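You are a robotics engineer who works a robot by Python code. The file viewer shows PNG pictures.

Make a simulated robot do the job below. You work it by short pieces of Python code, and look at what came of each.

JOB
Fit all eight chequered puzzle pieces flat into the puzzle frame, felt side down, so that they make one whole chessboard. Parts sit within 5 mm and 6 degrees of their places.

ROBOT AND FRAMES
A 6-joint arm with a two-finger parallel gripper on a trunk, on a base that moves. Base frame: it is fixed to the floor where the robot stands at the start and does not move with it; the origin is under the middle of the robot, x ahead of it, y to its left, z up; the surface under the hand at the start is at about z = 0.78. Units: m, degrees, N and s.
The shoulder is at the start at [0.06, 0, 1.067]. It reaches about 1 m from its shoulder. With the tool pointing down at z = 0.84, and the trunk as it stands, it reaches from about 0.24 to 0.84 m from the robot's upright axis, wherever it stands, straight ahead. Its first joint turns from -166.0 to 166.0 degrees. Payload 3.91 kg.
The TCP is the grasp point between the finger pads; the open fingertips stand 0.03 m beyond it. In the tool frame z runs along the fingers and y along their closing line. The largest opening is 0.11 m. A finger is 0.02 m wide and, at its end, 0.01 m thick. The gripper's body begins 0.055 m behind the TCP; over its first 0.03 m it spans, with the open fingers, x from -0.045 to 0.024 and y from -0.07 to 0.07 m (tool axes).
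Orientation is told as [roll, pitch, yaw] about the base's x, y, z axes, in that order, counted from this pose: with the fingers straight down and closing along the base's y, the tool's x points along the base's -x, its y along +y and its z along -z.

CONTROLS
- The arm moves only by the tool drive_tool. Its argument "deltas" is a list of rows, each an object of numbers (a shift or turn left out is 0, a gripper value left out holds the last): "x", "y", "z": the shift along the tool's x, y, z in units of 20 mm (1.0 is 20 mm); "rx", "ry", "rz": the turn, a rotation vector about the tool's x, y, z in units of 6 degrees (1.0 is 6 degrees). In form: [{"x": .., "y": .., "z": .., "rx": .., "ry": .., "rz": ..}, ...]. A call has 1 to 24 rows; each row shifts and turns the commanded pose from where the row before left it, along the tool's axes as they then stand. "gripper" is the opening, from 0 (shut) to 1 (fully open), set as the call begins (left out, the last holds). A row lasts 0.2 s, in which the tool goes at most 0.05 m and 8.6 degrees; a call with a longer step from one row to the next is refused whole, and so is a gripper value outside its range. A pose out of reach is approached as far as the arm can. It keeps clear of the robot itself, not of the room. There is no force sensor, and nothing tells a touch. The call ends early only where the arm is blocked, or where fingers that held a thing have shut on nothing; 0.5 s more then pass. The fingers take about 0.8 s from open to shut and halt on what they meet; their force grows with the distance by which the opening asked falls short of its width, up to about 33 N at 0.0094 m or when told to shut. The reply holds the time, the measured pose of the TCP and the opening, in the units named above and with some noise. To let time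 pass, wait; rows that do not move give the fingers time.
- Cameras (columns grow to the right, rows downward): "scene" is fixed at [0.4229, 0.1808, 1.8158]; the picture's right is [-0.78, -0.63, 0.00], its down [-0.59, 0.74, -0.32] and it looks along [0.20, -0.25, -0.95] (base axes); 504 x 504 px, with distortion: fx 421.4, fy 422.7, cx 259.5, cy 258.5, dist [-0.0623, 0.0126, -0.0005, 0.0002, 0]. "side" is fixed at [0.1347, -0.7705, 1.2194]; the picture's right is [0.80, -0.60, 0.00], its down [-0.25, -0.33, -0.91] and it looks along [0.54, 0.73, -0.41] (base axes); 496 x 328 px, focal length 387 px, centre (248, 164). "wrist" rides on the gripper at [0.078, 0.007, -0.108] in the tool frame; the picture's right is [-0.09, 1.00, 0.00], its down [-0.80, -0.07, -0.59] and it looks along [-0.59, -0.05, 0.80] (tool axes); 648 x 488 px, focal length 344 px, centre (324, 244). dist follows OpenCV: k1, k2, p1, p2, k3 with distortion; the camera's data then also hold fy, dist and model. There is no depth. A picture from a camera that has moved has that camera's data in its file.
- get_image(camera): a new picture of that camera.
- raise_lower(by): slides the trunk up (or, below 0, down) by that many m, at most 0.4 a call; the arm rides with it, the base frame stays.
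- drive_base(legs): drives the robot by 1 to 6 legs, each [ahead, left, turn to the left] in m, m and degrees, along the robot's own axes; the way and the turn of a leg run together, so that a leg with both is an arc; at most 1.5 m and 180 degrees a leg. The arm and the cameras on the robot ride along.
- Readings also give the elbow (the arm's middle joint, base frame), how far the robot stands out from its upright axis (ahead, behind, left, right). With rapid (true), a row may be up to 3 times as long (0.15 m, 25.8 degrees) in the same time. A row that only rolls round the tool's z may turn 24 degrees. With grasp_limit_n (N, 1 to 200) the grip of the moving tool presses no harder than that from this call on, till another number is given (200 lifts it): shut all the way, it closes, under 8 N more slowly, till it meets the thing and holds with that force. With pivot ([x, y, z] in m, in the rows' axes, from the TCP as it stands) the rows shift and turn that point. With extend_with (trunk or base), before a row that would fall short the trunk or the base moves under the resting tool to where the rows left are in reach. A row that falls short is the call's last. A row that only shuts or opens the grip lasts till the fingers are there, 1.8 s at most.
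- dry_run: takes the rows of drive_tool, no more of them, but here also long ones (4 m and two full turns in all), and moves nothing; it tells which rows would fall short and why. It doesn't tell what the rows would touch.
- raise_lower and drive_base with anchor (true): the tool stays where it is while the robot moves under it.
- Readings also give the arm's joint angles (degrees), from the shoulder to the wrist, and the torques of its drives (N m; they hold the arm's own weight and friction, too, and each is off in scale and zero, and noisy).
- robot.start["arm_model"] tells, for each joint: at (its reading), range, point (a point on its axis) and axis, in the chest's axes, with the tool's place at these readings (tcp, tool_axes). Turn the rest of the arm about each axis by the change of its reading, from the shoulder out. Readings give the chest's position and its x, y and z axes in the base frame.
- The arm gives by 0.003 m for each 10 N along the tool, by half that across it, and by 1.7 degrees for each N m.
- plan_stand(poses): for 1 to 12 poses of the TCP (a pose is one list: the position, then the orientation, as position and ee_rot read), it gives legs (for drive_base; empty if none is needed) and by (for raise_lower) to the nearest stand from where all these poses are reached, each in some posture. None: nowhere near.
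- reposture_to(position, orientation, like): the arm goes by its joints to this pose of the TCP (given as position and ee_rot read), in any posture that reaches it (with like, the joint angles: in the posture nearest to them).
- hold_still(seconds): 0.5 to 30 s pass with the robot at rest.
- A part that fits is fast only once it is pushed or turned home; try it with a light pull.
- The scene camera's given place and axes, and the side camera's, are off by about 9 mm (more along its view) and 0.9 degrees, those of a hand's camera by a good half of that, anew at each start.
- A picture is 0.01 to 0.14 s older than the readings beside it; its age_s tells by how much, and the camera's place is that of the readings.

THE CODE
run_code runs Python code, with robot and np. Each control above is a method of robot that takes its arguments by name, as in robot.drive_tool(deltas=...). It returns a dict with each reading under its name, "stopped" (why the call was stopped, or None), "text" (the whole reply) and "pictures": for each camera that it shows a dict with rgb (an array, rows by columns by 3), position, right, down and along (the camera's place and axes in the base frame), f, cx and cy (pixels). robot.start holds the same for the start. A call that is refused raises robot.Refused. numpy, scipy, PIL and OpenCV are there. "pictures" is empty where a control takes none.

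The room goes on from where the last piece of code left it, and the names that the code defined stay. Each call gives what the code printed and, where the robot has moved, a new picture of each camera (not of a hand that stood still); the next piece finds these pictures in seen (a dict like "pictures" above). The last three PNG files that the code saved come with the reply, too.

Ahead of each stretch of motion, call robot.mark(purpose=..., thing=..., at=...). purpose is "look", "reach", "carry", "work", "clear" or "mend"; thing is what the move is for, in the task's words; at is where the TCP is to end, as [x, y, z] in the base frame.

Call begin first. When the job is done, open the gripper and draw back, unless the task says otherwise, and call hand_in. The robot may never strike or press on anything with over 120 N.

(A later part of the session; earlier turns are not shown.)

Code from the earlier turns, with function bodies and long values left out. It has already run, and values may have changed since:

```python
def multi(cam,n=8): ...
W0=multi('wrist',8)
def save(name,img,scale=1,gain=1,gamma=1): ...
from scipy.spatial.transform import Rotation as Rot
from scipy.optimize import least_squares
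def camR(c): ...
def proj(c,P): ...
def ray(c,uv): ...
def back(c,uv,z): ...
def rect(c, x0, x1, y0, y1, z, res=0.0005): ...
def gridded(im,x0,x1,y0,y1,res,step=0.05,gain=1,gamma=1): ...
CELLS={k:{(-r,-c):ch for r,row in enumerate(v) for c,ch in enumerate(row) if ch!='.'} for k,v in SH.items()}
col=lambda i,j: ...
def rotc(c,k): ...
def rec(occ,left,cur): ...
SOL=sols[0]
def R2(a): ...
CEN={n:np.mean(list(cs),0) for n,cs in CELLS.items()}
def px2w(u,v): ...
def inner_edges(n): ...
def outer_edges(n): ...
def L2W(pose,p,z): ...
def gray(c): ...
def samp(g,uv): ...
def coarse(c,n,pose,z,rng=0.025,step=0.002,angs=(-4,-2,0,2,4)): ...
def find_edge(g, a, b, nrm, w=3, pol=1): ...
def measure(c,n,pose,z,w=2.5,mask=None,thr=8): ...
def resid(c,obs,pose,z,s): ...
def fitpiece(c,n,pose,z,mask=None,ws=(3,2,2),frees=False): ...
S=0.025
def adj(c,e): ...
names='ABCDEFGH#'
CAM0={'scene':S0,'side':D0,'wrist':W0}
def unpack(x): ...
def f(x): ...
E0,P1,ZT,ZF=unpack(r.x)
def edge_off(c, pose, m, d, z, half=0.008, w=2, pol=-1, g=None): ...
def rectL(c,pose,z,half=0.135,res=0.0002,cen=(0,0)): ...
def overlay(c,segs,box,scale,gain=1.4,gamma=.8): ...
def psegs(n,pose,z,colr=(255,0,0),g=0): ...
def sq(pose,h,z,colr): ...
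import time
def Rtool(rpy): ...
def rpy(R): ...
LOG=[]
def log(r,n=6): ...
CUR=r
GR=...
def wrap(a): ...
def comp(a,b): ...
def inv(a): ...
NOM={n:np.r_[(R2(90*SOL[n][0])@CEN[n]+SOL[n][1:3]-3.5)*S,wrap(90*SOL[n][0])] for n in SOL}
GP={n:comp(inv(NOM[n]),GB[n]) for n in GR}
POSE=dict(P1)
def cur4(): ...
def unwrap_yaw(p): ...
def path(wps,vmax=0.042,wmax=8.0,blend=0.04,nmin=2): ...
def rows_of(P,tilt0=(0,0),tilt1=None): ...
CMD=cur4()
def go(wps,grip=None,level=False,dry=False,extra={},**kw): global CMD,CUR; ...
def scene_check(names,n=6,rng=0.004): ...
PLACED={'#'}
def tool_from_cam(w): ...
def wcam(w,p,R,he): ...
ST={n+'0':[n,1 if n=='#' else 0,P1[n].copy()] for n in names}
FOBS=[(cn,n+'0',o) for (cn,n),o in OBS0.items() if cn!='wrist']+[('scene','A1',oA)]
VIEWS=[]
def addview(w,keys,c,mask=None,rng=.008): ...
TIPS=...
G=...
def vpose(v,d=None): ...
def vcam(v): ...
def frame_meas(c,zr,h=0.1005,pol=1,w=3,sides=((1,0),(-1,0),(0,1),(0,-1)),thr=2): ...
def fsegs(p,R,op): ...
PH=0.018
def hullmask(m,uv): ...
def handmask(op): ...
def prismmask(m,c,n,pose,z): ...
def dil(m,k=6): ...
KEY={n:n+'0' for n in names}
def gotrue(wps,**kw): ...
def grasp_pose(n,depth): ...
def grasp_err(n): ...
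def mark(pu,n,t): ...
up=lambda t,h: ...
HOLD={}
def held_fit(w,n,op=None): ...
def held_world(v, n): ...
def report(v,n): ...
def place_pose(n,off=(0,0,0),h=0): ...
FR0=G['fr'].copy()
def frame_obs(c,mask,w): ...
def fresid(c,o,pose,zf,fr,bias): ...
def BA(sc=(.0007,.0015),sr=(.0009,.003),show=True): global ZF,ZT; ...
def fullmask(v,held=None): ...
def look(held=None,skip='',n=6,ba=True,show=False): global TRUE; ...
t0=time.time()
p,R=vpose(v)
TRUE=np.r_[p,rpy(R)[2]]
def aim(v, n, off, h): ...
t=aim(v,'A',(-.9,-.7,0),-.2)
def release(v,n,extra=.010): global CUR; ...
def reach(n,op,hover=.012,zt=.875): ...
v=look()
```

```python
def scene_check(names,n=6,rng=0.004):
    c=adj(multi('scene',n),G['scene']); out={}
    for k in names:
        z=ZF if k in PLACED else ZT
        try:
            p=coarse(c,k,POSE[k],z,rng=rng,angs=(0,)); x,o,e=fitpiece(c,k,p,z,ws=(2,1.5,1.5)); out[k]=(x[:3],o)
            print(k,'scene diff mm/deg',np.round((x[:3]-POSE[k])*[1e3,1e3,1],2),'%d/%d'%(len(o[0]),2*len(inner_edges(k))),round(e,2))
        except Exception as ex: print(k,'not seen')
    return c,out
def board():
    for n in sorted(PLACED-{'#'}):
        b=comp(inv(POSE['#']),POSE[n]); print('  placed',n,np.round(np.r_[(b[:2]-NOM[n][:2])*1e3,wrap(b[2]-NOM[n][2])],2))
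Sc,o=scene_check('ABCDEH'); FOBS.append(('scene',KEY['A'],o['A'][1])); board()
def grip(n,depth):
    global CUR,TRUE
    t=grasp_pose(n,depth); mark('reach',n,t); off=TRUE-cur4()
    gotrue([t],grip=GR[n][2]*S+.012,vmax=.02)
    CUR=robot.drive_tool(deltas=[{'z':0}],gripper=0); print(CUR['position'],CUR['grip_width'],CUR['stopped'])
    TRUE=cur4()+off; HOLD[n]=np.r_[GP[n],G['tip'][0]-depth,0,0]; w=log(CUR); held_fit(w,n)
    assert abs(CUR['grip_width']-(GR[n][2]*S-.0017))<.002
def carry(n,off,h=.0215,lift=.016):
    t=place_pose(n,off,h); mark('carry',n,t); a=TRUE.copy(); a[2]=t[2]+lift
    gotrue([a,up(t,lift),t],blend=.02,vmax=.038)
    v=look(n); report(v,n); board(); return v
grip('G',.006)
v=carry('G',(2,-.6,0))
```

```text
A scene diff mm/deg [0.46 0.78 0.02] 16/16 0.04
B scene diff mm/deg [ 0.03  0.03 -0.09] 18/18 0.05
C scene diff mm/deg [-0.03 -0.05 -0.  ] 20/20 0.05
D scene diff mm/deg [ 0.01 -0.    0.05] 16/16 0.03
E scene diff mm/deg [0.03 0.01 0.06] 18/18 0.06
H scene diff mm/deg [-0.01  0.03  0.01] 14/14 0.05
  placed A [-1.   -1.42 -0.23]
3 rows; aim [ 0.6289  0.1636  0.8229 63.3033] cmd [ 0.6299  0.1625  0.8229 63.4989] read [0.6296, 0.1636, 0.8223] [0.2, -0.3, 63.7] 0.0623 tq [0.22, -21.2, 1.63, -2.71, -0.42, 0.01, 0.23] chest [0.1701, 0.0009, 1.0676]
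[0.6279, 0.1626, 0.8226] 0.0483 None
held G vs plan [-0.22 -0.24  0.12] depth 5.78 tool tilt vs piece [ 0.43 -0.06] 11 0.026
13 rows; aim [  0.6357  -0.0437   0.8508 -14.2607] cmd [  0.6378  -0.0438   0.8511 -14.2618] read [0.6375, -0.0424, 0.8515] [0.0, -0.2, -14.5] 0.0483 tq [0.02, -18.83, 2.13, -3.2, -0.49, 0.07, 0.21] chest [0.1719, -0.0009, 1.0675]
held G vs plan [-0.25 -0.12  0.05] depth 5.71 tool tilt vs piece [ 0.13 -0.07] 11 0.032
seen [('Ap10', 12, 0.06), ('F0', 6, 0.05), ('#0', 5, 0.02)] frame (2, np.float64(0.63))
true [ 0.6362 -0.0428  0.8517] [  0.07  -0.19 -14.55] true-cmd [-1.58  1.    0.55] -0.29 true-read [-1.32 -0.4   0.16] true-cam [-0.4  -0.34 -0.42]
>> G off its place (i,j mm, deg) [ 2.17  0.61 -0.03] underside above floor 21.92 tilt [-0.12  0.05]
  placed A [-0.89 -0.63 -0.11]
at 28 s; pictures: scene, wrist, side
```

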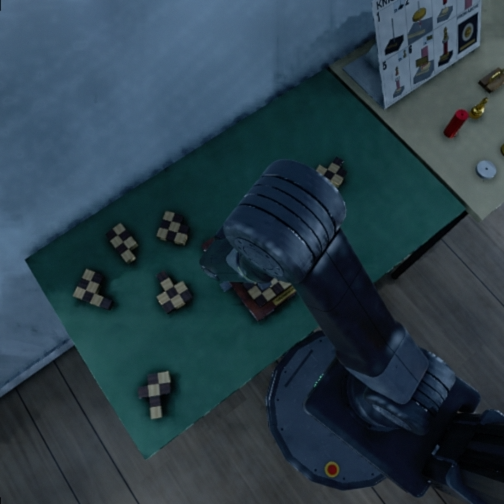

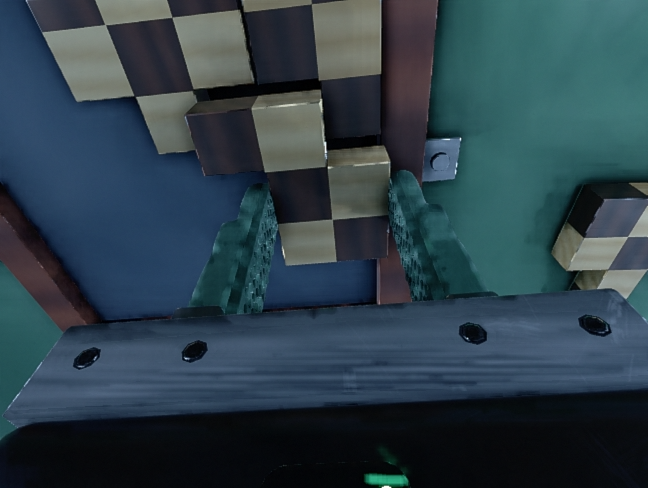

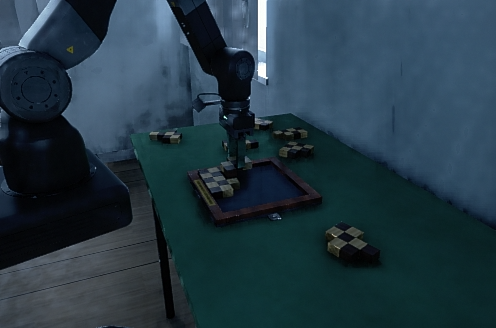

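```python
print(v['w']['position'],seen['wrist']['position'])
def log(r,n=6):
    last=None; tr=[]
    for i in range(12):
        p=robot.get_image(camera='wrist')['pictures']['wrist']; q=np.r_[p['position'],p['along'],p['right']]; tr.append(p['position'])
        if last is not None and np.abs(q-last).max()<1e-6: break
        last=q
    if len(tr)>2: print('settling',np.round((np.array(tr)-tr[-1])*1e3,1).tolist())
    w=multi('wrist',n); w['read']=r; LOG.append(w); return w
GAP=.0004
def outline(n):
    pts=[]
    for m,d,ch in outer_edges(n):
        t=np.array([-d[1],d[0]])
        for s in (-.46,0,.46): pts.append(((m+t*s)*S-d*GAP,d))
    return pts
def clearances(n,pose):
    # least gap to each neighbour, per side, in mm
    b=comp(inv(POSE['#']),pose); res={}
    for p,d in outline(n):
        dn=np.round(R2(NOM[n][2])@d).astype(int); pn=NOM[n][:2]+R2(NOM[n][2])@p; pa=b[:2]+R2(b[2])@p
        cell=tuple(np.round((pn+dn*.01)/S+3.5).astype(int))
        who='rim' if min(cell)<0 or max(cell)>7 else next((k for k in SOL if cell in SOL[k][3]),'#')
        if who=='rim': gp=.1005-pa@dn
        elif who in PLACED and who!=n:
            bo=comp(comp(inv(POSE['#']),POSE[who]),inv(NOM[who])); gp=(bo[:2]+R2(bo[2])@(pn+dn*2*GAP)-pa)@dn
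        else: continue
        k=({(1,0):'+i',(-1,0):'-i',(0,1):'+j',(0,-1):'-j'}[tuple(dn)],who); res[k]=min(res.get(k,99),round(float(gp)*1e3,2))
    print('   gaps',{'%s %s'%k:x for k,x in sorted(res.items())}); return res
def status(n,**kw):
    v=look(n,**kw); report(v,n); clearances(n,held_world(v,n)[0]); return v
VIEWS.pop(); v=status('G',show=True); board()
```

```text
[ 0.5624 -0.0162  0.9598] [ 0.5624 -0.0162  0.9598]
held G vs plan [-0.12 -0.13  0.07] depth 5.95 tool tilt vs piece [ 0.13 -0.07] 11 0.033
rms 0.5955545480092301
he [  -3.6    -3.42    1.39    8.61    0.37  -11.64 -212.59] [0.27 0.17 0.49 0.92 0.84 0.93 8.69]
z [803.06 809.05] [0.55 0.55]
tip [26.4   0.82  9.71] [0.1  0.21 0.14]
fr [ 100.74  100.21  121.4  -104.66  118.53   65.09   64.75    7.81] [0.12 0.25 2.   0.1  0.07 0.04 0.17 0.18]
seen [('Ap10', 12, 0.06), ('F0', 6, 0.05), ('#0', 5, 0.02)] frame (2, np.float64(0.64))
true [ 0.6362 -0.0428  0.8517] [  0.07  -0.19 -14.55] true-cmd [-1.58  1.    0.55] -0.29 true-read [-1.32 -0.4   0.16] true-cam [-0.4  -0.34 -0.42]
>> G off its place (i,j mm, deg) [ 2.03  0.61 -0.04] underside above floor 22.15 tilt [-0.12  0.06]
   gaps {'+j #': 0.16, '+j rim': 0.28, '-i #': 2.82, '-i A': 3.63, '-j A': 2.11}
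  placed A [-0.88 -0.63 -0.11]
at 28 s; pictures: none, as the robot has not moved
```

```python
def step(n,wps,vmax=.005,pu='carry'):
    global v
    T=[aim(v,n,w[:3],w[3]) for w in wps]; mark(pu,n,T[-1]); gotrue(T,vmax=vmax,blend=.002); v=status(n)
step('G',[(1.6,-.35,0,20),(1.6,-.35,0,17)])
```

```text
3 rows; aim [  0.6368  -0.0432   0.8463 -14.4571] cmd [  0.6371  -0.0446   0.846  -14.2189] read [0.6367, -0.0436, 0.8459] [0.0, -0.2, -14.5] 0.0483 tq [-0.21, -19.85, 2.19, -2.6, -0.47, -0.07, 0.3] chest [0.1719, -0.0009, 1.0675]
held G vs plan [-0.12 -0.13  0.07] depth 5.95 tool tilt vs piece [ 0.14 -0.08] 11 0.033
seen [('Ap10', 12, 0.05), ('F0', 5, 0.05), ('#0', 5, 0.04)] frame (2, np.float64(0.45))
true [ 0.6359 -0.0438  0.8465] [  0.09  -0.14 -14.54] true-cmd [-1.15  0.8   0.56] -0.32 true-read [-0.75 -0.21  0.62] true-cam [ 0.87 -1.02 -0.4 ]
>> G off its place (i,j mm, deg) [ 2.11 -0.5  -0.05] underside above floor 17.0 tilt [-0.06  0.05]
   gaps {'+j #': 1.27, '+j rim': 1.39, '-i #': 2.89, '-i A': 3.71, '-j A': 1.01}
at 29 s; pictures: scene, wrist, side
```

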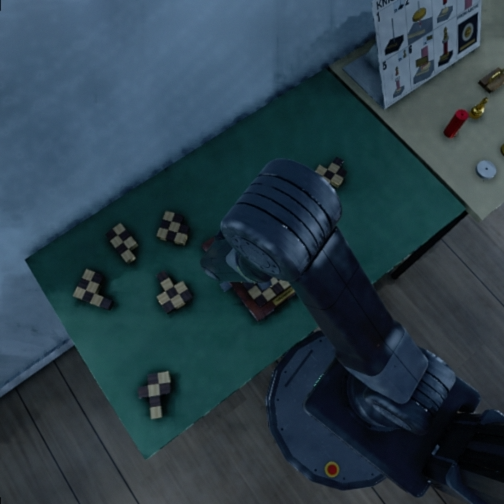

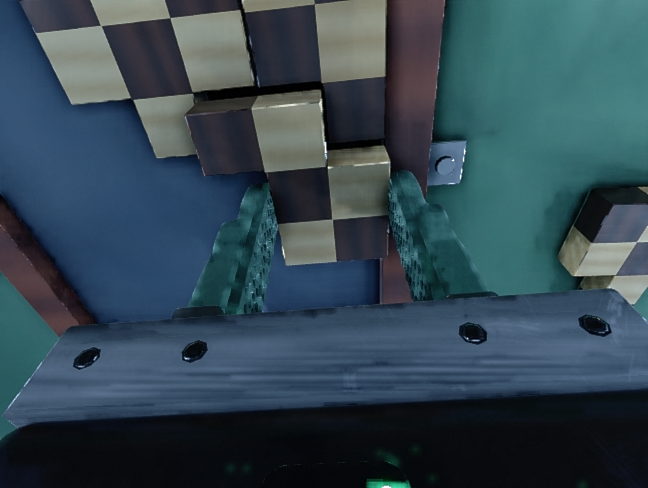

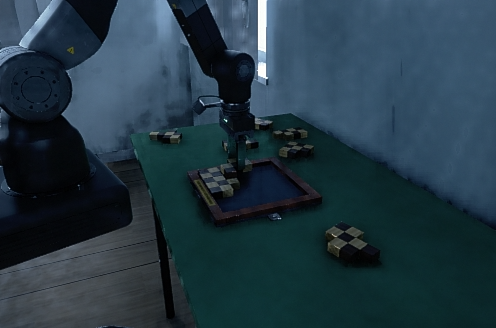

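```python
step('G',[(.5,-.3,0,7),(-1.0,.8,0,2),(-1.0,.8,0,0)],vmax=.008)
```

```text
5 rows; aim [  0.634   -0.0416   0.8289 -14.451 ] cmd [  0.6344  -0.0426   0.829  -14.1699] read [0.6327, -0.0428, 0.8292] [0.0, -0.2, -14.5] 0.0483 tq [0.45, -19.83, 2.02, -1.07, -0.37, 0.3, 0.22] chest [0.1722, -0.001, 1.0675]
held G vs plan [-0.12 -0.13  0.05] depth 5.91 tool tilt vs piece [ 0.2  -0.04] 11 0.036
seen [('Ap10', 12, 0.06), ('#0', 7, 0.02)] frame (1, np.float64(0.0))
true [ 0.6333 -0.0424  0.8297] [  0.1   -0.18 -14.51] true-cmd [-1.13  0.2   0.78] -0.34 true-read [0.58 0.43 0.53] true-cam [ 0.32 -0.47  0.62]
>> G off its place (i,j mm, deg) [-0.72  0.2  -0.01] underside above floor 0.36 tilt [-0.15  0.1 ]
   gaps {'+j #': 0.59, '+j rim': 0.7, '-i #': 0.08, '-i A': 0.9, '-j A': 1.69}
at 31 s; pictures: scene, wrist, side
```

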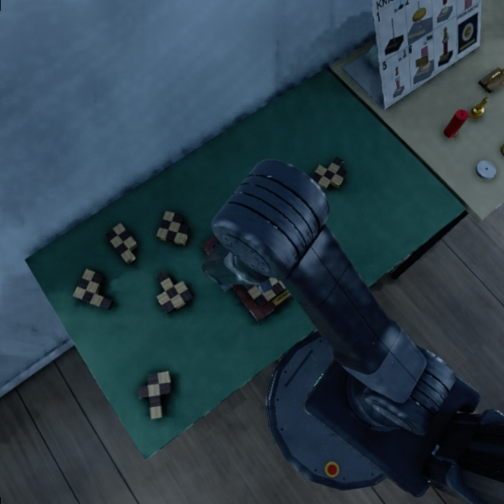

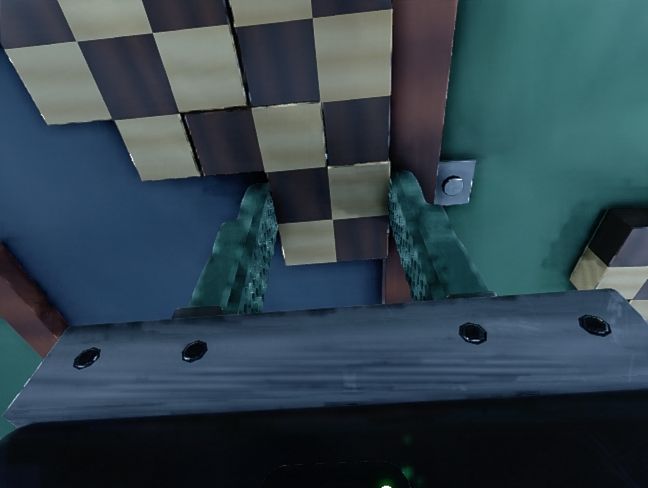

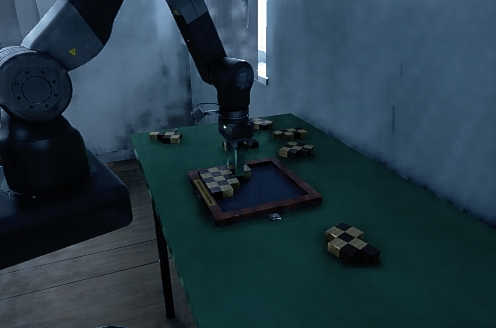

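```python
Sc,o=scene_check('CDEFH')
release(v,'G'); reach('E',.062)
Sc,o=scene_check('AGBH#')
v=look(); grasp_err('E')
```

```text
C scene diff mm/deg [-0.03 -0.05  0.  ] 20/20 0.05
D scene diff mm/deg [ 0.01 -0.    0.05] 16/16 0.03
E scene diff mm/deg [0.03 0.01 0.06] 18/18 0.06
F scene diff mm/deg [ 0.03 -0.01 -0.01] 18/18 0.04
H scene diff mm/deg [-0.01  0.01  0.02] 14/14 0.04
[0.6331, -0.042, 0.8293] 0.0585 None
13 rows; aim [  0.925    0.2237   0.8409 -71.9034] cmd [  0.9263   0.2231   0.8405 -71.5733] read [0.9242, 0.2263, 0.8424] [-0.1, 0.1, -71.5] 0.0624 tq [0.59, -32.91, 1.88, -7.91, -0.85, 0.1, 0.18] chest [0.1721, 0.002, 1.0659]
A scene diff mm/deg [ 0.04 -0.01 -0.09] 16/16 0.04
G scene diff mm/deg [-0.04  0.01 -0.12] 12/12 0.03
B scene diff mm/deg [ 0.05  0.05 -0.06] 18/18 0.06
H scene diff mm/deg [-0.01  0.02  0.02] 14/14 0.04
# scene diff mm/deg [-0.5  -0.26 -0.26] 10/10 0.02
seen [('E0', 18, 0.05), ('F0', 3, 0.05)] frame None
true [0.9239 0.2257 0.8409] [ -0.02   0.08 -71.63] true-cmd [-2.41  2.63  0.43] -0.06 true-read [-0.31 -0.57 -1.46] true-cam [0.77 0.25 0.35]
hand vs grasp: along pad, closing (mm), yaw [-2.51 -0.4   0.31] depth -11.62
at 35 s; pictures: scene, wrist, side
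```

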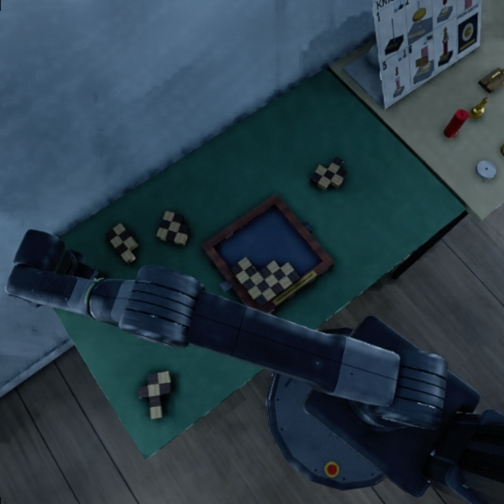

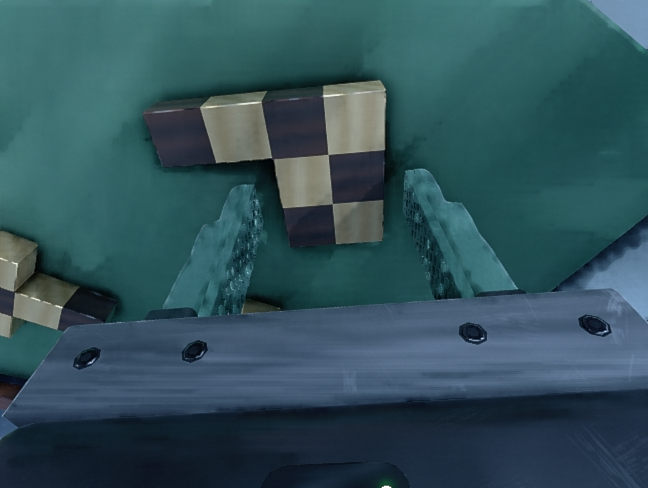

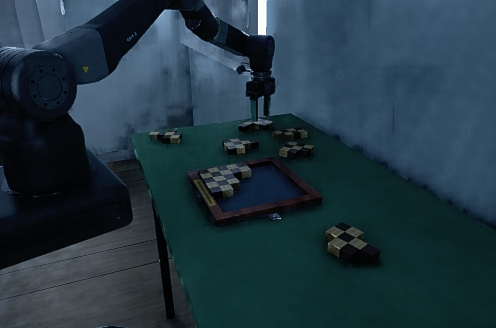

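```python
FOBS.append(('scene',KEY['G'],o['G'][1]))
grip('E',.006)
v=carry('E',(2,-1.8,0)); clearances('E',held_world(v,'E')[0])
```

```text
3 rows; aim [  0.9254   0.224    0.8248 -71.8052] cmd [  0.9275   0.2208   0.8229 -71.8785] read [0.925, 0.224, 0.8233] [-0.1, 0.0, -72.0] 0.0624 tq [0.24, -32.12, 1.95, -8.12, -0.86, -0.07, 0.24] chest [0.1721, 0.002, 1.0659]
[0.9247, 0.224, 0.8229] 0.0483 None
held E vs plan [-0.22  0.05 -0.14] depth 6.62 tool tilt vs piece [-0.11  0.07] 17 0.038
22 rows; aim [ 0.5372 -0.1559  0.8516 75.4706] cmd [ 0.54   -0.1591  0.8516 75.5921] read [0.5381, -0.1573, 0.8514] [0.4, 0.0, 75.6] 0.0483 tq [0.0, -18.28, 1.86, -1.63, -0.3, 0.08, 0.26] chest [0.1698, -0.0015, 1.0674]
held E vs plan [-0.31  0.04 -0.14] depth 6.58 tool tilt vs piece [-0.11  0.07] 17 0.042
seen [('Ap10', 6, 0.03)] frame (5, np.float64(0.39))
true [ 0.5378 -0.1584  0.8522] [ 0.32  0.03 75.46] true-cmd [-2.21  0.73  0.57] -0.13 true-read [-0.34 -1.05  0.8 ] true-cam [ 0.36 -0.37 -1.03]
>> E off its place (i,j mm, deg) [ 3.12 -3.39  0.13] underside above floor 23.1 tilt [ 0.43 -0.03]
  placed A [-0.89 -0.63 -0.11]
  placed G [-0.7   0.16  0.01]
   gaps {'+j A': 3.49, '-i rim': 3.92, '-j rim': -2.57}
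at 43 s; pictures: scene, wrist, side
```

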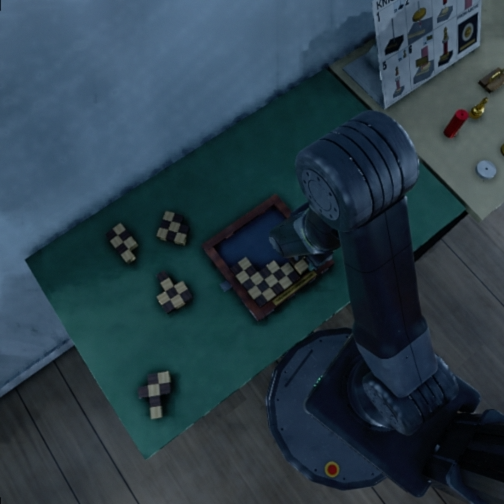

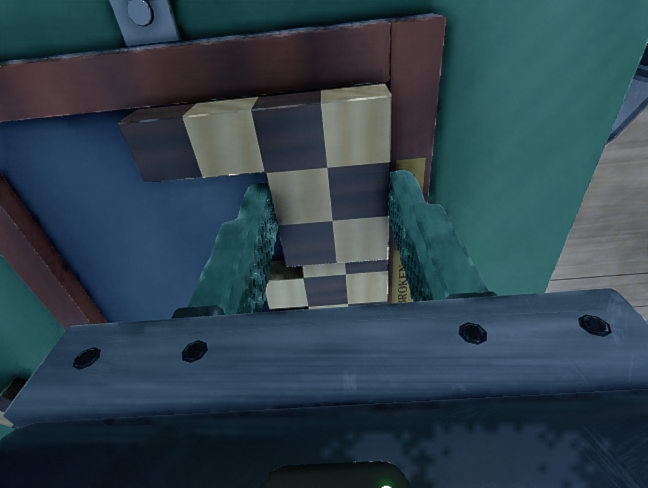

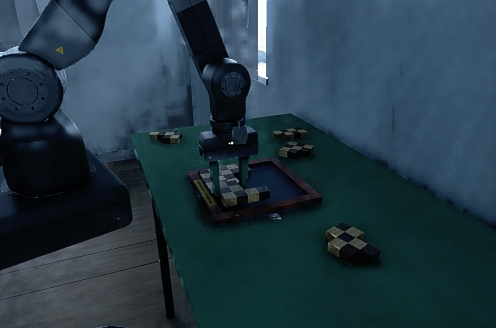

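```python
def frame_obs(c,mask,w):
    Hh,Ww=c['rgb'].shape[:2]; gr=np.asarray(c['rgb'],np.float32)[...,0]; z=ZF-G['fr'][-1]; out=[]; cand=[]; hh=c['position'][2]-z
    for d in ((1,0),(-1,0),(0,1),(0,-1)):
        d=np.array(d,float); t=np.abs(d[::-1])
        for s in np.arange(-.0875,.09,.025):
            sl=(c['position'][:2]-L2W(POSE['#'],d*.1+t*s,z)[:2])@(R2(POSE['#'][2])@d)
            if abs(sl)>.012: cand.append((0 if sl>0 else 1,t*s,d,1,.009))
            if (sl-.021)/hh<-.2: cand.append((2,t*s,d,-1,.009))
    for s in np.arange(-.05,.051,.025):
        cand+= [(3,np.array([0,s]),np.array([1.,0]),-1,.009),(4,np.array([0,s]),np.array([-1.,0]),-1,.009)]
    cand+=[(5,np.array([-.1114,0]),np.array([0,1.]),-1,.004),(6,np.array([-.1114,0]),np.array([0,-1.]),-1,.004)]
    for ty,m0,d,pol,hl in cand:
        m=m0+d*G['fr'][ty]; t=np.abs(d[::-1])
        a,b,e=proj(c,L2W(POSE['#'],np.array([m-t*hl,m+t*hl,m-t*hl+d*.002]),z))
        if (L2W(POSE['#'],m,z)-c['position'])@c['along']<.05: continue
        if min(a.min(),b.min())<7 or max(a[0],b[0])>Ww-8 or max(a[1],b[1])>Hh-8: continue
        if any(mask[int(q[1]),int(q[0])] for q in np.linspace(a,b,5)): continue
        p,st=find_edge(gr,a,b,e-a,w,pol)
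        if p is not None and st>4: out.append((ty,m0,d,p))
    return [np.array(x) for x in zip(*out)] if out else None
def fresid(c,o,pose,zf,fr,bias):
    ty,m0,d,p=o; m=(m0+d*fr[ty][:,None])/S
    return (resid(c,(m,d,p,0),pose,zf-fr[-1],S)-bias*.7*np.where(ty<2,1,-1))/np.array([.25,.4,.3,.15,.15,.15,.15])[ty]
fo=frame_obs(vcam(v),fullmask(v,'E'),4); print(fo[0],fresid(vcam(v),fo,POSE['#'],ZF,G['fr'],G['he'][6]))
keep=set(PLACED)
for it in range(2):
    for vv in VIEWS:
        if vv.get('fo') is not None:
            vv['fo']=frame_obs(vcam(vv),fullmask(vv),3.5 if vv['w']['position'][2]<1.1 else 2)
    BA(show=it)
p,R=vpose(v); TRUE=np.r_[p,rpy(R)[2]]; report(v,'E'); print(v['fo'][0],fresid(vcam(v),v['fo'],POSE['#'],ZF,G['fr'],G['he'][6]))
step('E',[(1.6,-1.4,0,15.5),(1.4,.2,0,12.2)],vmax=.007)
```

```text
[1 1 2 1 2 2 2 0 6] [-0.2526 -0.3297  1.1596 -0.7984  1.4722  4.986   4.4925  0.1164  0.3232]
rms 0.6024199282042814
he [  -3.56   -3.44    1.23    8.35    0.2   -10.71 -211.13] [0.22 0.14 0.43 0.76 0.66 0.73 7.49]
z [803.13 809.09] [0.47 0.47]
tip [26.4   0.87  9.72] [0.1  0.19 0.14]
fr [ 100.82  100.01  121.72 -104.7   118.59   65.07   64.95    7.74] [0.11 0.15 0.06 0.15 0.05 0.04 0.12 0.13]
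>> E off its place (i,j mm, deg) [ 3.22 -3.35  0.16] underside above floor 22.98 tilt [ 0.41 -0.08]
[1 1 2 1 2 2 2 0 6] [-0.0147 -0.0827 -0.5366 -0.5435 -0.0306  1.1214  1.0485 -0.6807  0.5151]
4 rows; aim [ 0.5373 -0.1534  0.8406 75.4418] cmd [ 0.5391 -0.1552  0.8409 75.4339] read [0.5376, -0.1536, 0.8422] [0.4, 0.0, 75.7] 0.0483 tq [-0.11, -17.48, 2.06, -1.41, -0.4, -0.02, 0.26] chest [0.1698, -0.0015, 1.0674]
held E vs plan [-0.18  0.03 -0.14] depth 6.81 tool tilt vs piece [-0.09  0.07] 17 0.042
seen [('Ap10', 4, 0.02)] frame (6, np.float64(0.19))
true [ 0.5369 -0.154   0.8415] [ 0.38  0.08 75.46] true-cmd [-2.19  1.18  0.63] 0.03 true-read [-0.65 -0.38 -0.72] true-cam [ 0.42 -1.   -0.8 ]
>> E off its place (i,j mm, deg) [1.31 0.38 0.14] underside above floor 12.4 tilt [0.48 0.01]
   gaps {'+j A': -0.27, '-i rim': 2.11, '-j rim': 1.19}
at 44 s; pictures: scene, wrist, side
```

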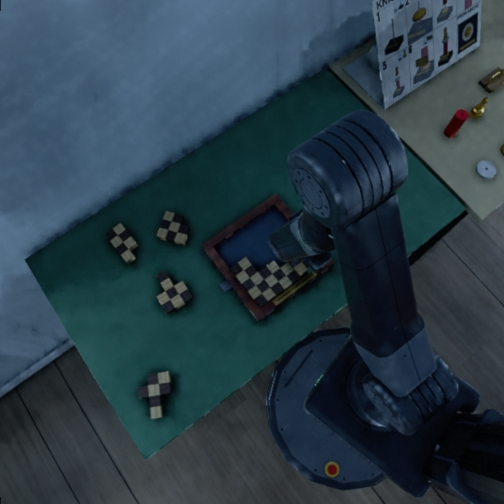

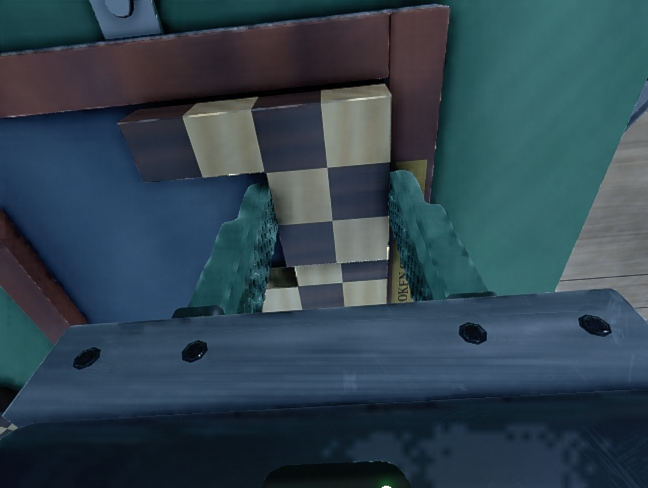

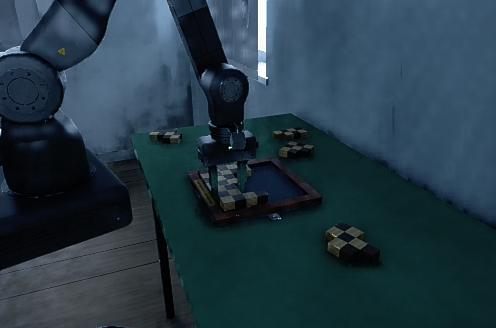

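```python
TIES=[]
def BA(sc=(.0007,.0015),sr=(.0008,.003),show=True):
    global ZT,ZF
    blocks=[('G',k,len(v)) for k,v in G.items()]+[('S',k,3) for k in ST]+[('V',i,6) for i in range(len(VIEWS))]
    idx={};o=0
    for t,k,l in blocks: idx[t,k]=slice(o,o+l); o+=l
    x=np.concatenate(list(G.values())+[s[2] for s in ST.values()]+[v['d'] for v in VIEWS])
    terms=[]
    for cn,k,ob in FOBS:
        terms.append(((('G',cn),('S',k),('G','z')),lambda e,p,z,cn=cn,k=k,ob=ob:(resid(adj(CAM0[cn],e),ob,p,z[ST[k][1]],S)-e[6])/(.2 if cn=='side' else .1)))
    for a,b,s in TIES: terms.append(((('S',a),('S',b)),lambda p,q,s=s:(p-q)/[s*1e-3,s*1e-3,s]))
    for cn in ('scene','side'): terms.append(((('G',cn),),lambda e:e[:6]/[.007,.007,.01,.012,.012,.012]))
    terms.append(((('G','he'),),lambda e:e[:6]/[.004,.004,.005,.008,.008,.008]))
    terms.append(((('G','fr'),),lambda e:(e-FR0)/.002))
    terms.append(((('G','tip'),),lambda t:(t-[.0264,0,.01])/[.0001,.0007,.001]))
    terms.append(((('G','he'),('G','tip')),lambda he,t:(proj(wcam(W0,np.zeros(3),np.eye(3),he),np.array([[sx*t[2],sy*(op/2+t[1]),t[0]] for op,sy,sx,uv in TIPS]))-np.array([q[3] for q in TIPS])).ravel()/0.8))
    for i,v in enumerate(VIEWS):
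        for k,ob in v['obs']:
            terms.append(((('V',i),('G','he'),('S',k),('G','z')),lambda d,he,p,z,v=v,k=k,ob=ob:(resid(wcam(v['w'],*vpose(v,d),he),ob,p,z[ST[k][1]],S)-he[6])/.1))
        if v.get('fo') is not None:
            terms.append(((('V',i),('G','he'),('S','#0'),('G','z'),('G','fr')),lambda d,he,p,z,fr,v=v:fresid(wcam(v['w'],*vpose(v,d),he),v['fo'],p,z[1],fr,he[6])))
        def pr(d,v=v):
            p,R=vpose(v,d); rd=v['w']['read']
            return np.r_[d[:3]/sc[0],d[3:]/sc[1],(p-rd['position'])/sr[0],Rot.from_matrix(R@Rtool(rd['ee_rot']).T).as_rotvec()/sr[1]]
        terms.append(((('V',i),),pr))
    for it in range(3):
        H=np.eye(len(x))*1e-6; b=np.zeros(len(x)); cost=0;m=0
        for k in ST: H[idx['S',k],idx['S',k]]+=np.diag([1e4,1e4,.01])
        for ks,fn in terms:
            a=[x[idx[k]].copy() for k in ks]; r0=fn(*a); J=[];ii=[]
            for ai,k in zip(a,ks):
                for j in range(len(ai)):
                    ai[j]+=1e-6; J.append((fn(*a)-r0)/1e-6); ai[j]-=1e-6; ii.append(idx[k].start+j)
            J=np.array(J).T; wt=1/(1+(r0/3)**2) if it>0 else 1/np.sqrt(1+(r0/3)**2)
            H[np.ix_(ii,ii)]+=J.T@(J*wt[:,None]); b[ii]+=J.T@(r0*wt); cost+=r0@r0; m+=len(r0)
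        x-=np.linalg.solve(H,b)
    Cv=np.linalg.inv(H); sd=np.sqrt(np.diag(Cv))
    for k in G: G[k]=x[idx['G',k]].copy()
    for k in ST: ST[k][2]=x[idx['S',k]].copy()
    for i,v in enumerate(VIEWS): v['d']=x[idx['V',i]].copy()
    ZT,ZF=G['z']
    for n,k in KEY.items(): POSE[n]=ST[k][2].copy()
    if show:
        print('rms',np.sqrt(cost/m))
        for k in ('he','z','tip','fr'): print(k,np.round(G[k]*1e3,2),np.round(sd[idx['G',k]]*1e3,2))
def fork(ns,s=.4):
    for n in ns:
        k=n+'p%d'%len(ST); ST[k]=[n,ST[KEY[n]][1],POSE[n].copy()]; TIES.append((KEY[n],k,s)); KEY[n]=k
fork('A'); v['obs']=[(KEY[ST[k][0]],o) for k,o in v['obs']]; BA(show=False)
p,R=vpose(v); TRUE=np.r_[p,rpy(R)[2]]; report(v,'E'); board(); cl=clearances('E',held_world(v,'E')[0]); assert cl['-j','rim']>.6
step('E',[(.6,.2,0,7),(-1.0,-.9,0,2.2),(-1.0,-.9,0,.2)],vmax=.007); board()
```

```text
>> E off its place (i,j mm, deg) [1.35 0.38 0.15] underside above floor 12.54 tilt [ 0.51 -0.01]
  placed A [-0.86 -0.47 -0.11]
  placed G [-0.7   0.18  0.03]
   gaps {'+j A': -0.12, '-i rim': 2.13, '-j rim': 1.19}
4 rows; aim [ 0.535  -0.1542  0.8299 75.546 ] cmd [ 0.5366 -0.1558  0.8285 75.2799] read [0.5365, -0.156, 0.8292] [0.3, 0.0, 75.6] 0.0483 tq [1.31, -16.75, 2.06, -0.38, -0.39, 0.24, 0.18] chest [0.1698, -0.0014, 1.0674]
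held E vs plan [-0.07  0.02 -0.14] depth 7.04 tool tilt vs piece [-0.09  0.01] 17 0.04
seen [] frame (2, np.float64(0.1))
true [ 0.5354 -0.1544  0.8296] [ 0.27  0.11 75.46] true-cmd [-1.17  1.41  1.04] 0.18 true-read [-1.09  1.62  0.36] true-cam [-0.15 -0.7   0.06]
>> E off its place (i,j mm, deg) [-0.1  -0.56  0.13] underside above floor 0.8 tilt [0.36 0.1 ]
   gaps {'+j A': 0.83, '-i rim': 0.7, '-j rim': 0.25}
  placed A [-0.86 -0.47 -0.11]
  placed G [-0.7   0.17  0.02]
at 45 s; pictures: scene, wrist, side
```

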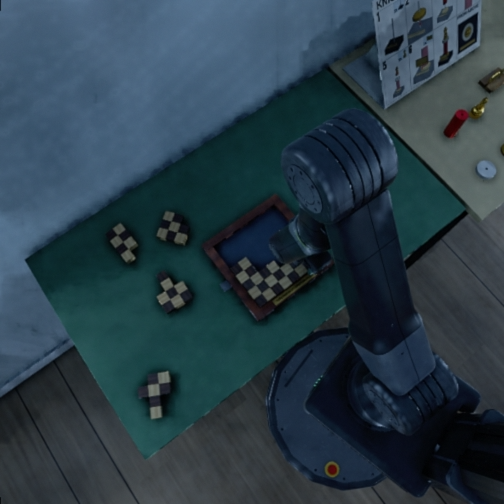

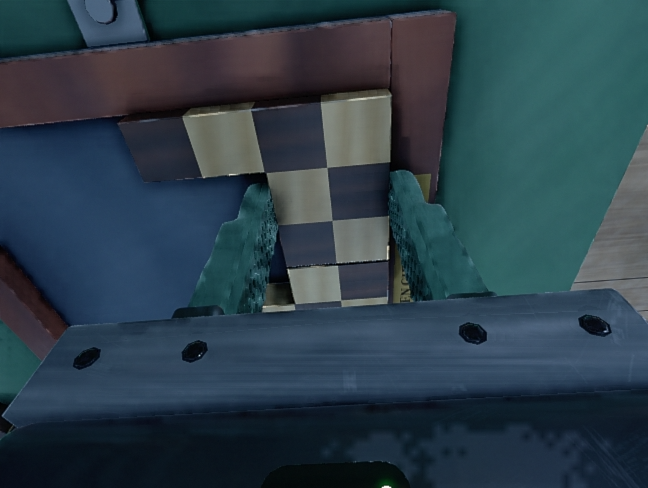

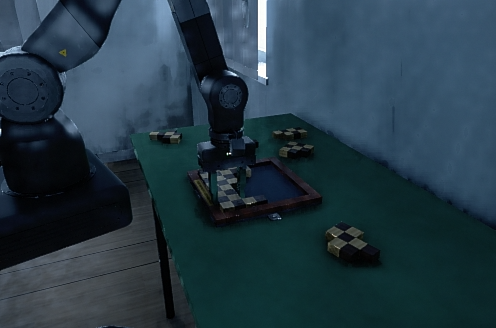

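```python
Sc,o=scene_check('CDFH')
release(v,'E'); TIES.append((KEY['E'],KEY['E'],1)); TIES.pop(); reach('H',.058)
Sc,o=scene_check('AGEBCD'); FOBS+= [('scene',KEY[n],o[n][1]) for n in 'AE']
v=look(); grasp_err('H'); board()
```

```text
C scene diff mm/deg [-0.02 -0.04 -0.01] 20/20 0.05
D scene diff mm/deg [-0.   -0.    0.04] 16/16 0.03
F scene diff mm/deg [ 0.05 -0.03 -0.04] 18/18 0.04
H scene diff mm/deg [-0.01  0.    0.05] 14/14 0.04
[0.5347, -0.1552, 0.8288] 0.0581 None
16 rows; aim [ 0.64    0.3274  0.841  47.5654] cmd [ 0.6419  0.3268  0.8407 47.2453] read [0.6429, 0.3289, 0.8414] [0.2, 0.0, 47.3] 0.0581 tq [0.4, -24.83, 2.21, -4.42, -0.58, 0.0, 0.22] chest [0.1708, 0.0002, 1.0682]
A scene diff mm/deg [0.13 0.27 0.19] 16/16 0.03
G scene diff mm/deg [-0.05  0.06 -0.17] 12/12 0.03
E scene diff mm/deg [-0.23 -0.11  0.07] 18/18 0.04
B scene diff mm/deg [ 0.06  0.03 -0.06] 18/18 0.05
C scene diff mm/deg [-0.02 -0.04  0.03] 20/20 0.05
D scene diff mm/deg [ 0.   -0.01  0.06] 16/16 0.03
seen [('H0', 14, 0.05)] frame None
true [0.6425 0.3286 0.8414] [ 0.27 -0.02 47.25] true-cmd [0.68 1.79 0.64] 0.0 true-read [-0.36 -0.3  -0.05] true-cam [-1.06  0.26 -0.24]
hand vs grasp: along pad, closing (mm), yaw [ 1.37 -0.9  -0.21] depth -11.56
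  placed A [-0.77 -0.29 -0.05]
  placed E [-0.26 -0.77  0.19]
  placed G [-0.7   0.15  0.03]
at 51 s; pictures: scene, wrist, side
```

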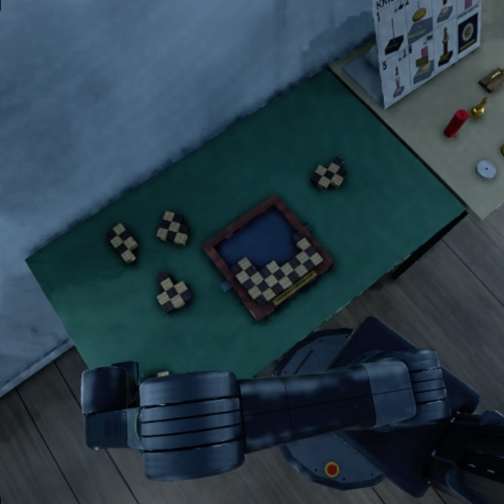

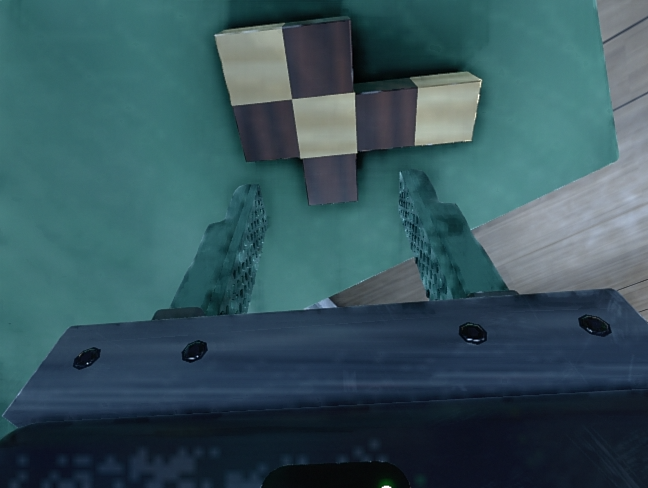

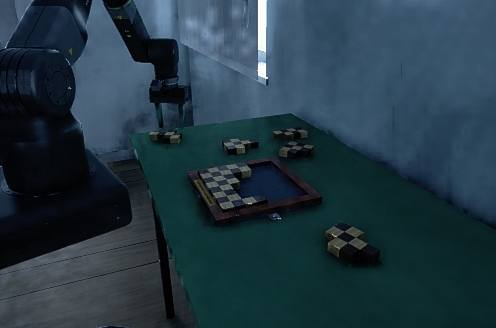

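```python
grip('H',.012)
v=carry('H',(1.5,-2,0)); clearances('H',held_world(v,'H')[0])
```

```text
3 rows; aim [ 0.6413  0.3285  0.8178 47.5077] cmd [ 0.6403  0.3264  0.8171 47.453 ] read [0.6402, 0.3278, 0.8182] [0.2, 0.1, 47.3] 0.0371 tq [0.37, -23.86, 1.9, -4.79, -0.61, -0.04, 0.28] chest [0.1708, 0.0002, 1.0682]
[0.6404, 0.3282, 0.818] 0.0234 None
held H vs plan [-0.56 -0.14 -0.12] depth 11.54 tool tilt vs piece [-0.18  0.14] 11 0.04
16 rows; aim [  0.633   -0.1344   0.8457 -14.6336] cmd [  0.6328  -0.1362   0.8449 -14.4805] read [0.6349, -0.1351, 0.8457] [0.1, 0.4, -14.2] 0.0234 tq [0.3, -20.9, 2.38, -3.13, -0.56, 0.07, 0.23] chest [0.1694, -0.0001, 1.0669]
held H vs plan [-0.52 -0.16 -0.12] depth 11.63 tool tilt vs piece [-0.04  0.25] 11 0.036
seen [('Ep13', 4, 0.03), ('Gp11', 10, 0.05)] frame (13, np.float64(0.91))
true [ 0.6349 -0.135   0.8457] [  0.22   0.28 -14.32] true-cmd [2.11 1.2  0.78] 0.16 true-read [ 0.05  0.1  -0.04] true-cam [ 1.15 -0.64 -0.46]
>> H off its place (i,j mm, deg) [ 3.82 -1.69  0.4 ] underside above floor 21.61 tilt [ 0.04 -0.26]
  placed A [-0.74 -0.27 -0.04]
  placed E [-0.19 -0.7   0.31]
  placed G [-0.77  0.37  0.03]
   gaps {'+j A': 2.26, '+j G': 2.76, '-i A': 5.12, '-i E': 5.16, '-i G': 4.98}
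at 57 s; pictures: scene, wrist, side
```

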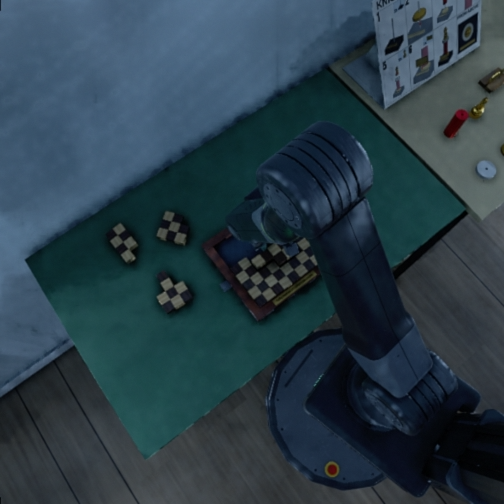

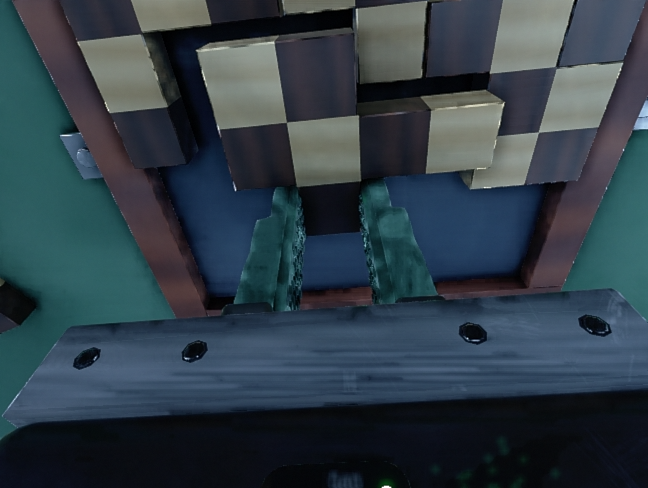

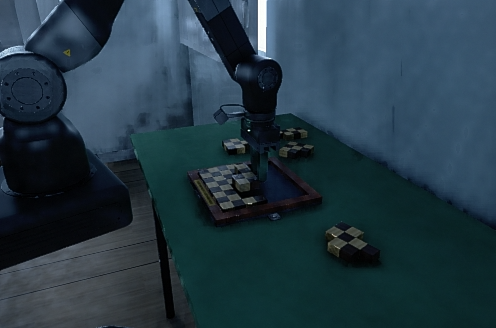

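```python
fork('AEG')
step('H',[(1.8,-1.6,0,14),(.8,-1.0,0,6),(-1.6,.3,0,1.8),(-1.6,.3,0,0)],vmax=.008); board()
```

```text
5 rows; aim [  0.6301  -0.132    0.8241 -14.5954] cmd [  0.628   -0.1331   0.8233 -14.8759] read [0.6305, -0.1332, 0.8248] [0.2, 0.2, -14.8] 0.0234 tq [0.66, -21.21, 2.28, -2.26, -0.45, 0.12, 0.3] chest [0.1694, -0.0001, 1.067]
held H vs plan [-0.56 -0.13 -0.12] depth 11.57 tool tilt vs piece [-0.06  0.23] 11 0.034
seen [('Ap14', 2, 0.03), ('Ep15', 5, 0.01), ('Gp16', 12, 0.07)] frame (5, np.float64(0.33))
true [ 0.6305 -0.1327  0.8243] [  0.19   0.26 -14.84] true-cmd [2.52 0.42 1.02] 0.03 true-read [ 0.05  0.54 -0.51] true-cam [ 0.2  -0.27 -1.07]
>> H off its place (i,j mm, deg) [-0.95 -0.3  -0.13] underside above floor 0.11 tilt [ 0.03 -0.26]
   gaps {'+j A': 0.85, '+j G': 1.58, '-i A': 0.38, '-i E': 0.31, '-i G': 0.58}
  placed A [-0.73 -0.28  0.26]
  placed E [-0.39 -0.71  0.44]
  placed G [-0.65  0.49  0.  ]
at 58 s; pictures: scene, wrist, side
```

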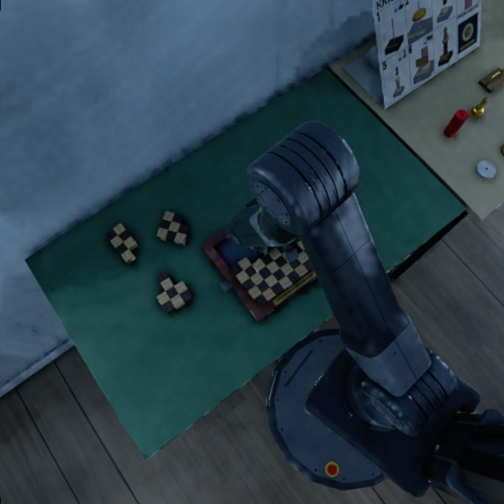

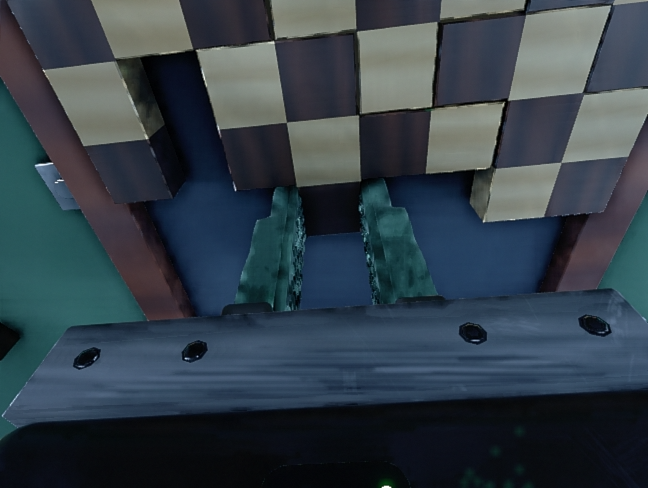

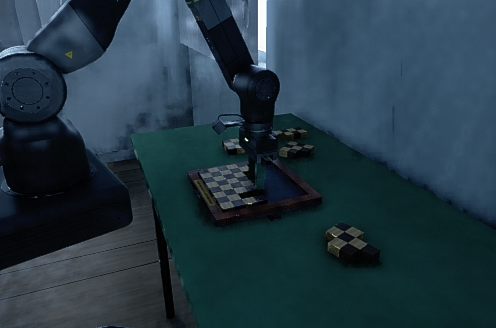

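```python
step('H',[(-1.6,.7,0,.1)]); board()
```

```text
2 rows; aim [  0.6301  -0.132    0.8248 -14.6741] cmd [  0.6277  -0.1319   0.8233 -14.75  ] read [0.6311, -0.1314, 0.8234] [0.2, 0.3, -14.7] 0.0234 tq [0.15, -20.02, 2.04, -1.91, -0.19, 0.15, 0.25] chest [0.1693, -0.0002, 1.067]
held H vs plan [-0.58 -0.14 -0.13] depth 11.55 tool tilt vs piece [-0.04  0.23] 11 0.032
seen [('Ap14', 2, 0.08), ('Ep15', 5, 0.05), ('Gp16', 12, 0.06)] frame (5, np.float64(0.35))
true [ 0.6305 -0.1317  0.8242] [  0.19   0.25 -14.81] true-cmd [2.8  0.16 0.96] -0.06 true-read [-0.62 -0.33  0.82] true-cam [0.28 0.4  0.74]
>> H off its place (i,j mm, deg) [-1.23  0.57 -0.09] underside above floor 0.05 tilt [ 0.02 -0.24]
   gaps {'+j A': 0.0, '+j G': 0.72, '-i A': 0.04, '-i E': 0.15, '-i G': 0.21}
  placed A [-0.67 -0.28  0.28]
  placed E [-0.45 -0.66  0.54]
  placed G [-0.6   0.5   0.01]
at 58 s; pictures: scene, wrist, side
```

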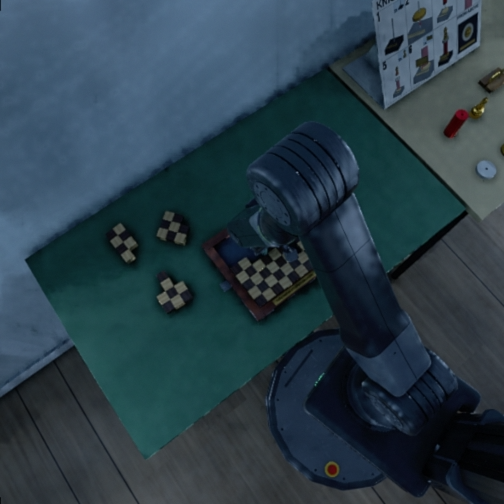

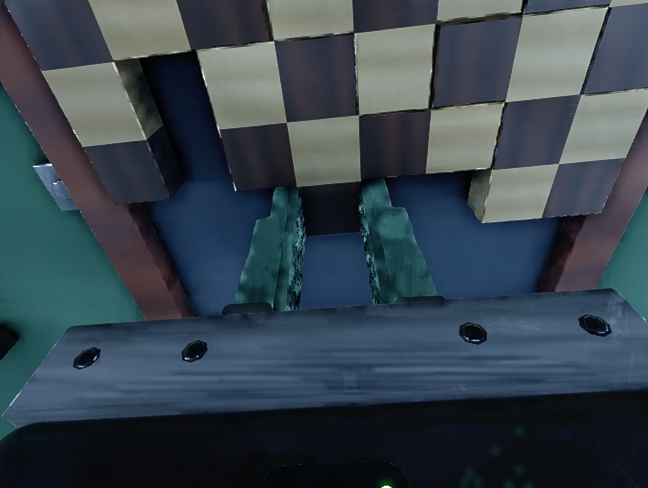

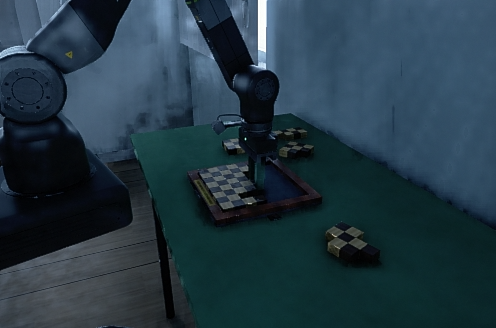

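```python
def reach(n,op,hover=.012,zt=.875):
    t=grasp_pose(n,-hover); mark('reach',n,t)
    a=TRUE.copy(); a[2]=zt; b=t.copy(); b[2]=zt
    try: gotrue([a,b,t],grip=op,blend=.022,wmax=WMAX)
    except robot.Refused as e: print('refused',e); gotrue([a,b,t],grip=op,blend=.022,wmax=8.5)
WMAX=11
Sc,o=scene_check('CDF')
release(v,'H'); reach('F',.087)
Sc,o=scene_check('AGEHBCD'); FOBS+= [('scene',KEY[n],o[n][1]) for n in 'AEH']
v=look(); grasp_err('F'); board()
```

```text
C scene diff mm/deg [-0.02 -0.03  0.02] 20/20 0.05
D scene diff mm/deg [0.01 0.   0.01] 16/16 0.03
F scene diff mm/deg [ 0.04 -0.02 -0.05] 18/18 0.04
[0.6302, -0.1301, 0.8233] 0.0333 None
refused row 3 steps farther than a row can; nothing moved
25 rows; aim [  0.7212   0.1194   0.8408 161.7768] cmd [  0.7187   0.1176   0.8407 161.7268] read [0.7217, 0.1182, 0.8414] [0.3, -0.2, 161.9] 0.0872 tq [0.0, -24.5, 1.83, -4.24, -0.66, -0.05, 0.22] chest [0.172, 0.0005, 1.0676]
A scene diff mm/deg [-0.17  0.06  0.25] 14/16 0.3
G not seen
E scene diff mm/deg [-0.14  0.04 -0.07] 18/18 0.04
H scene diff mm/deg [-0.09  0.03  0.11] 12/14 0.05
B scene diff mm/deg [ 0.06  0.06 -0.06] 18/18 0.05
C scene diff mm/deg [-0.02 -0.04 -0.  ] 20/20 0.05
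D scene diff mm/deg [ 0.   -0.    0.05] 16/16 0.03
seen [('F0', 18, 0.05)] frame None
true [0.7215 0.1186 0.8411] [  0.32  -0.09 161.88] true-cmd [2.81 1.   0.39] 0.15 true-read [-0.23  0.42 -0.27] true-cam [-0.21 -0.64  0.4 ]
hand vs grasp: along pad, closing (mm), yaw [ 0.3  -0.77  0.24] depth -11.46
  placed A [-0.77 -0.18  0.26]
  placed E [-0.55 -0.64  0.51]
  placed G [-0.68  0.51 -0.  ]
  placed H [-1.3   0.6   0.03]
at 66 s; pictures: scene, wrist, side
```

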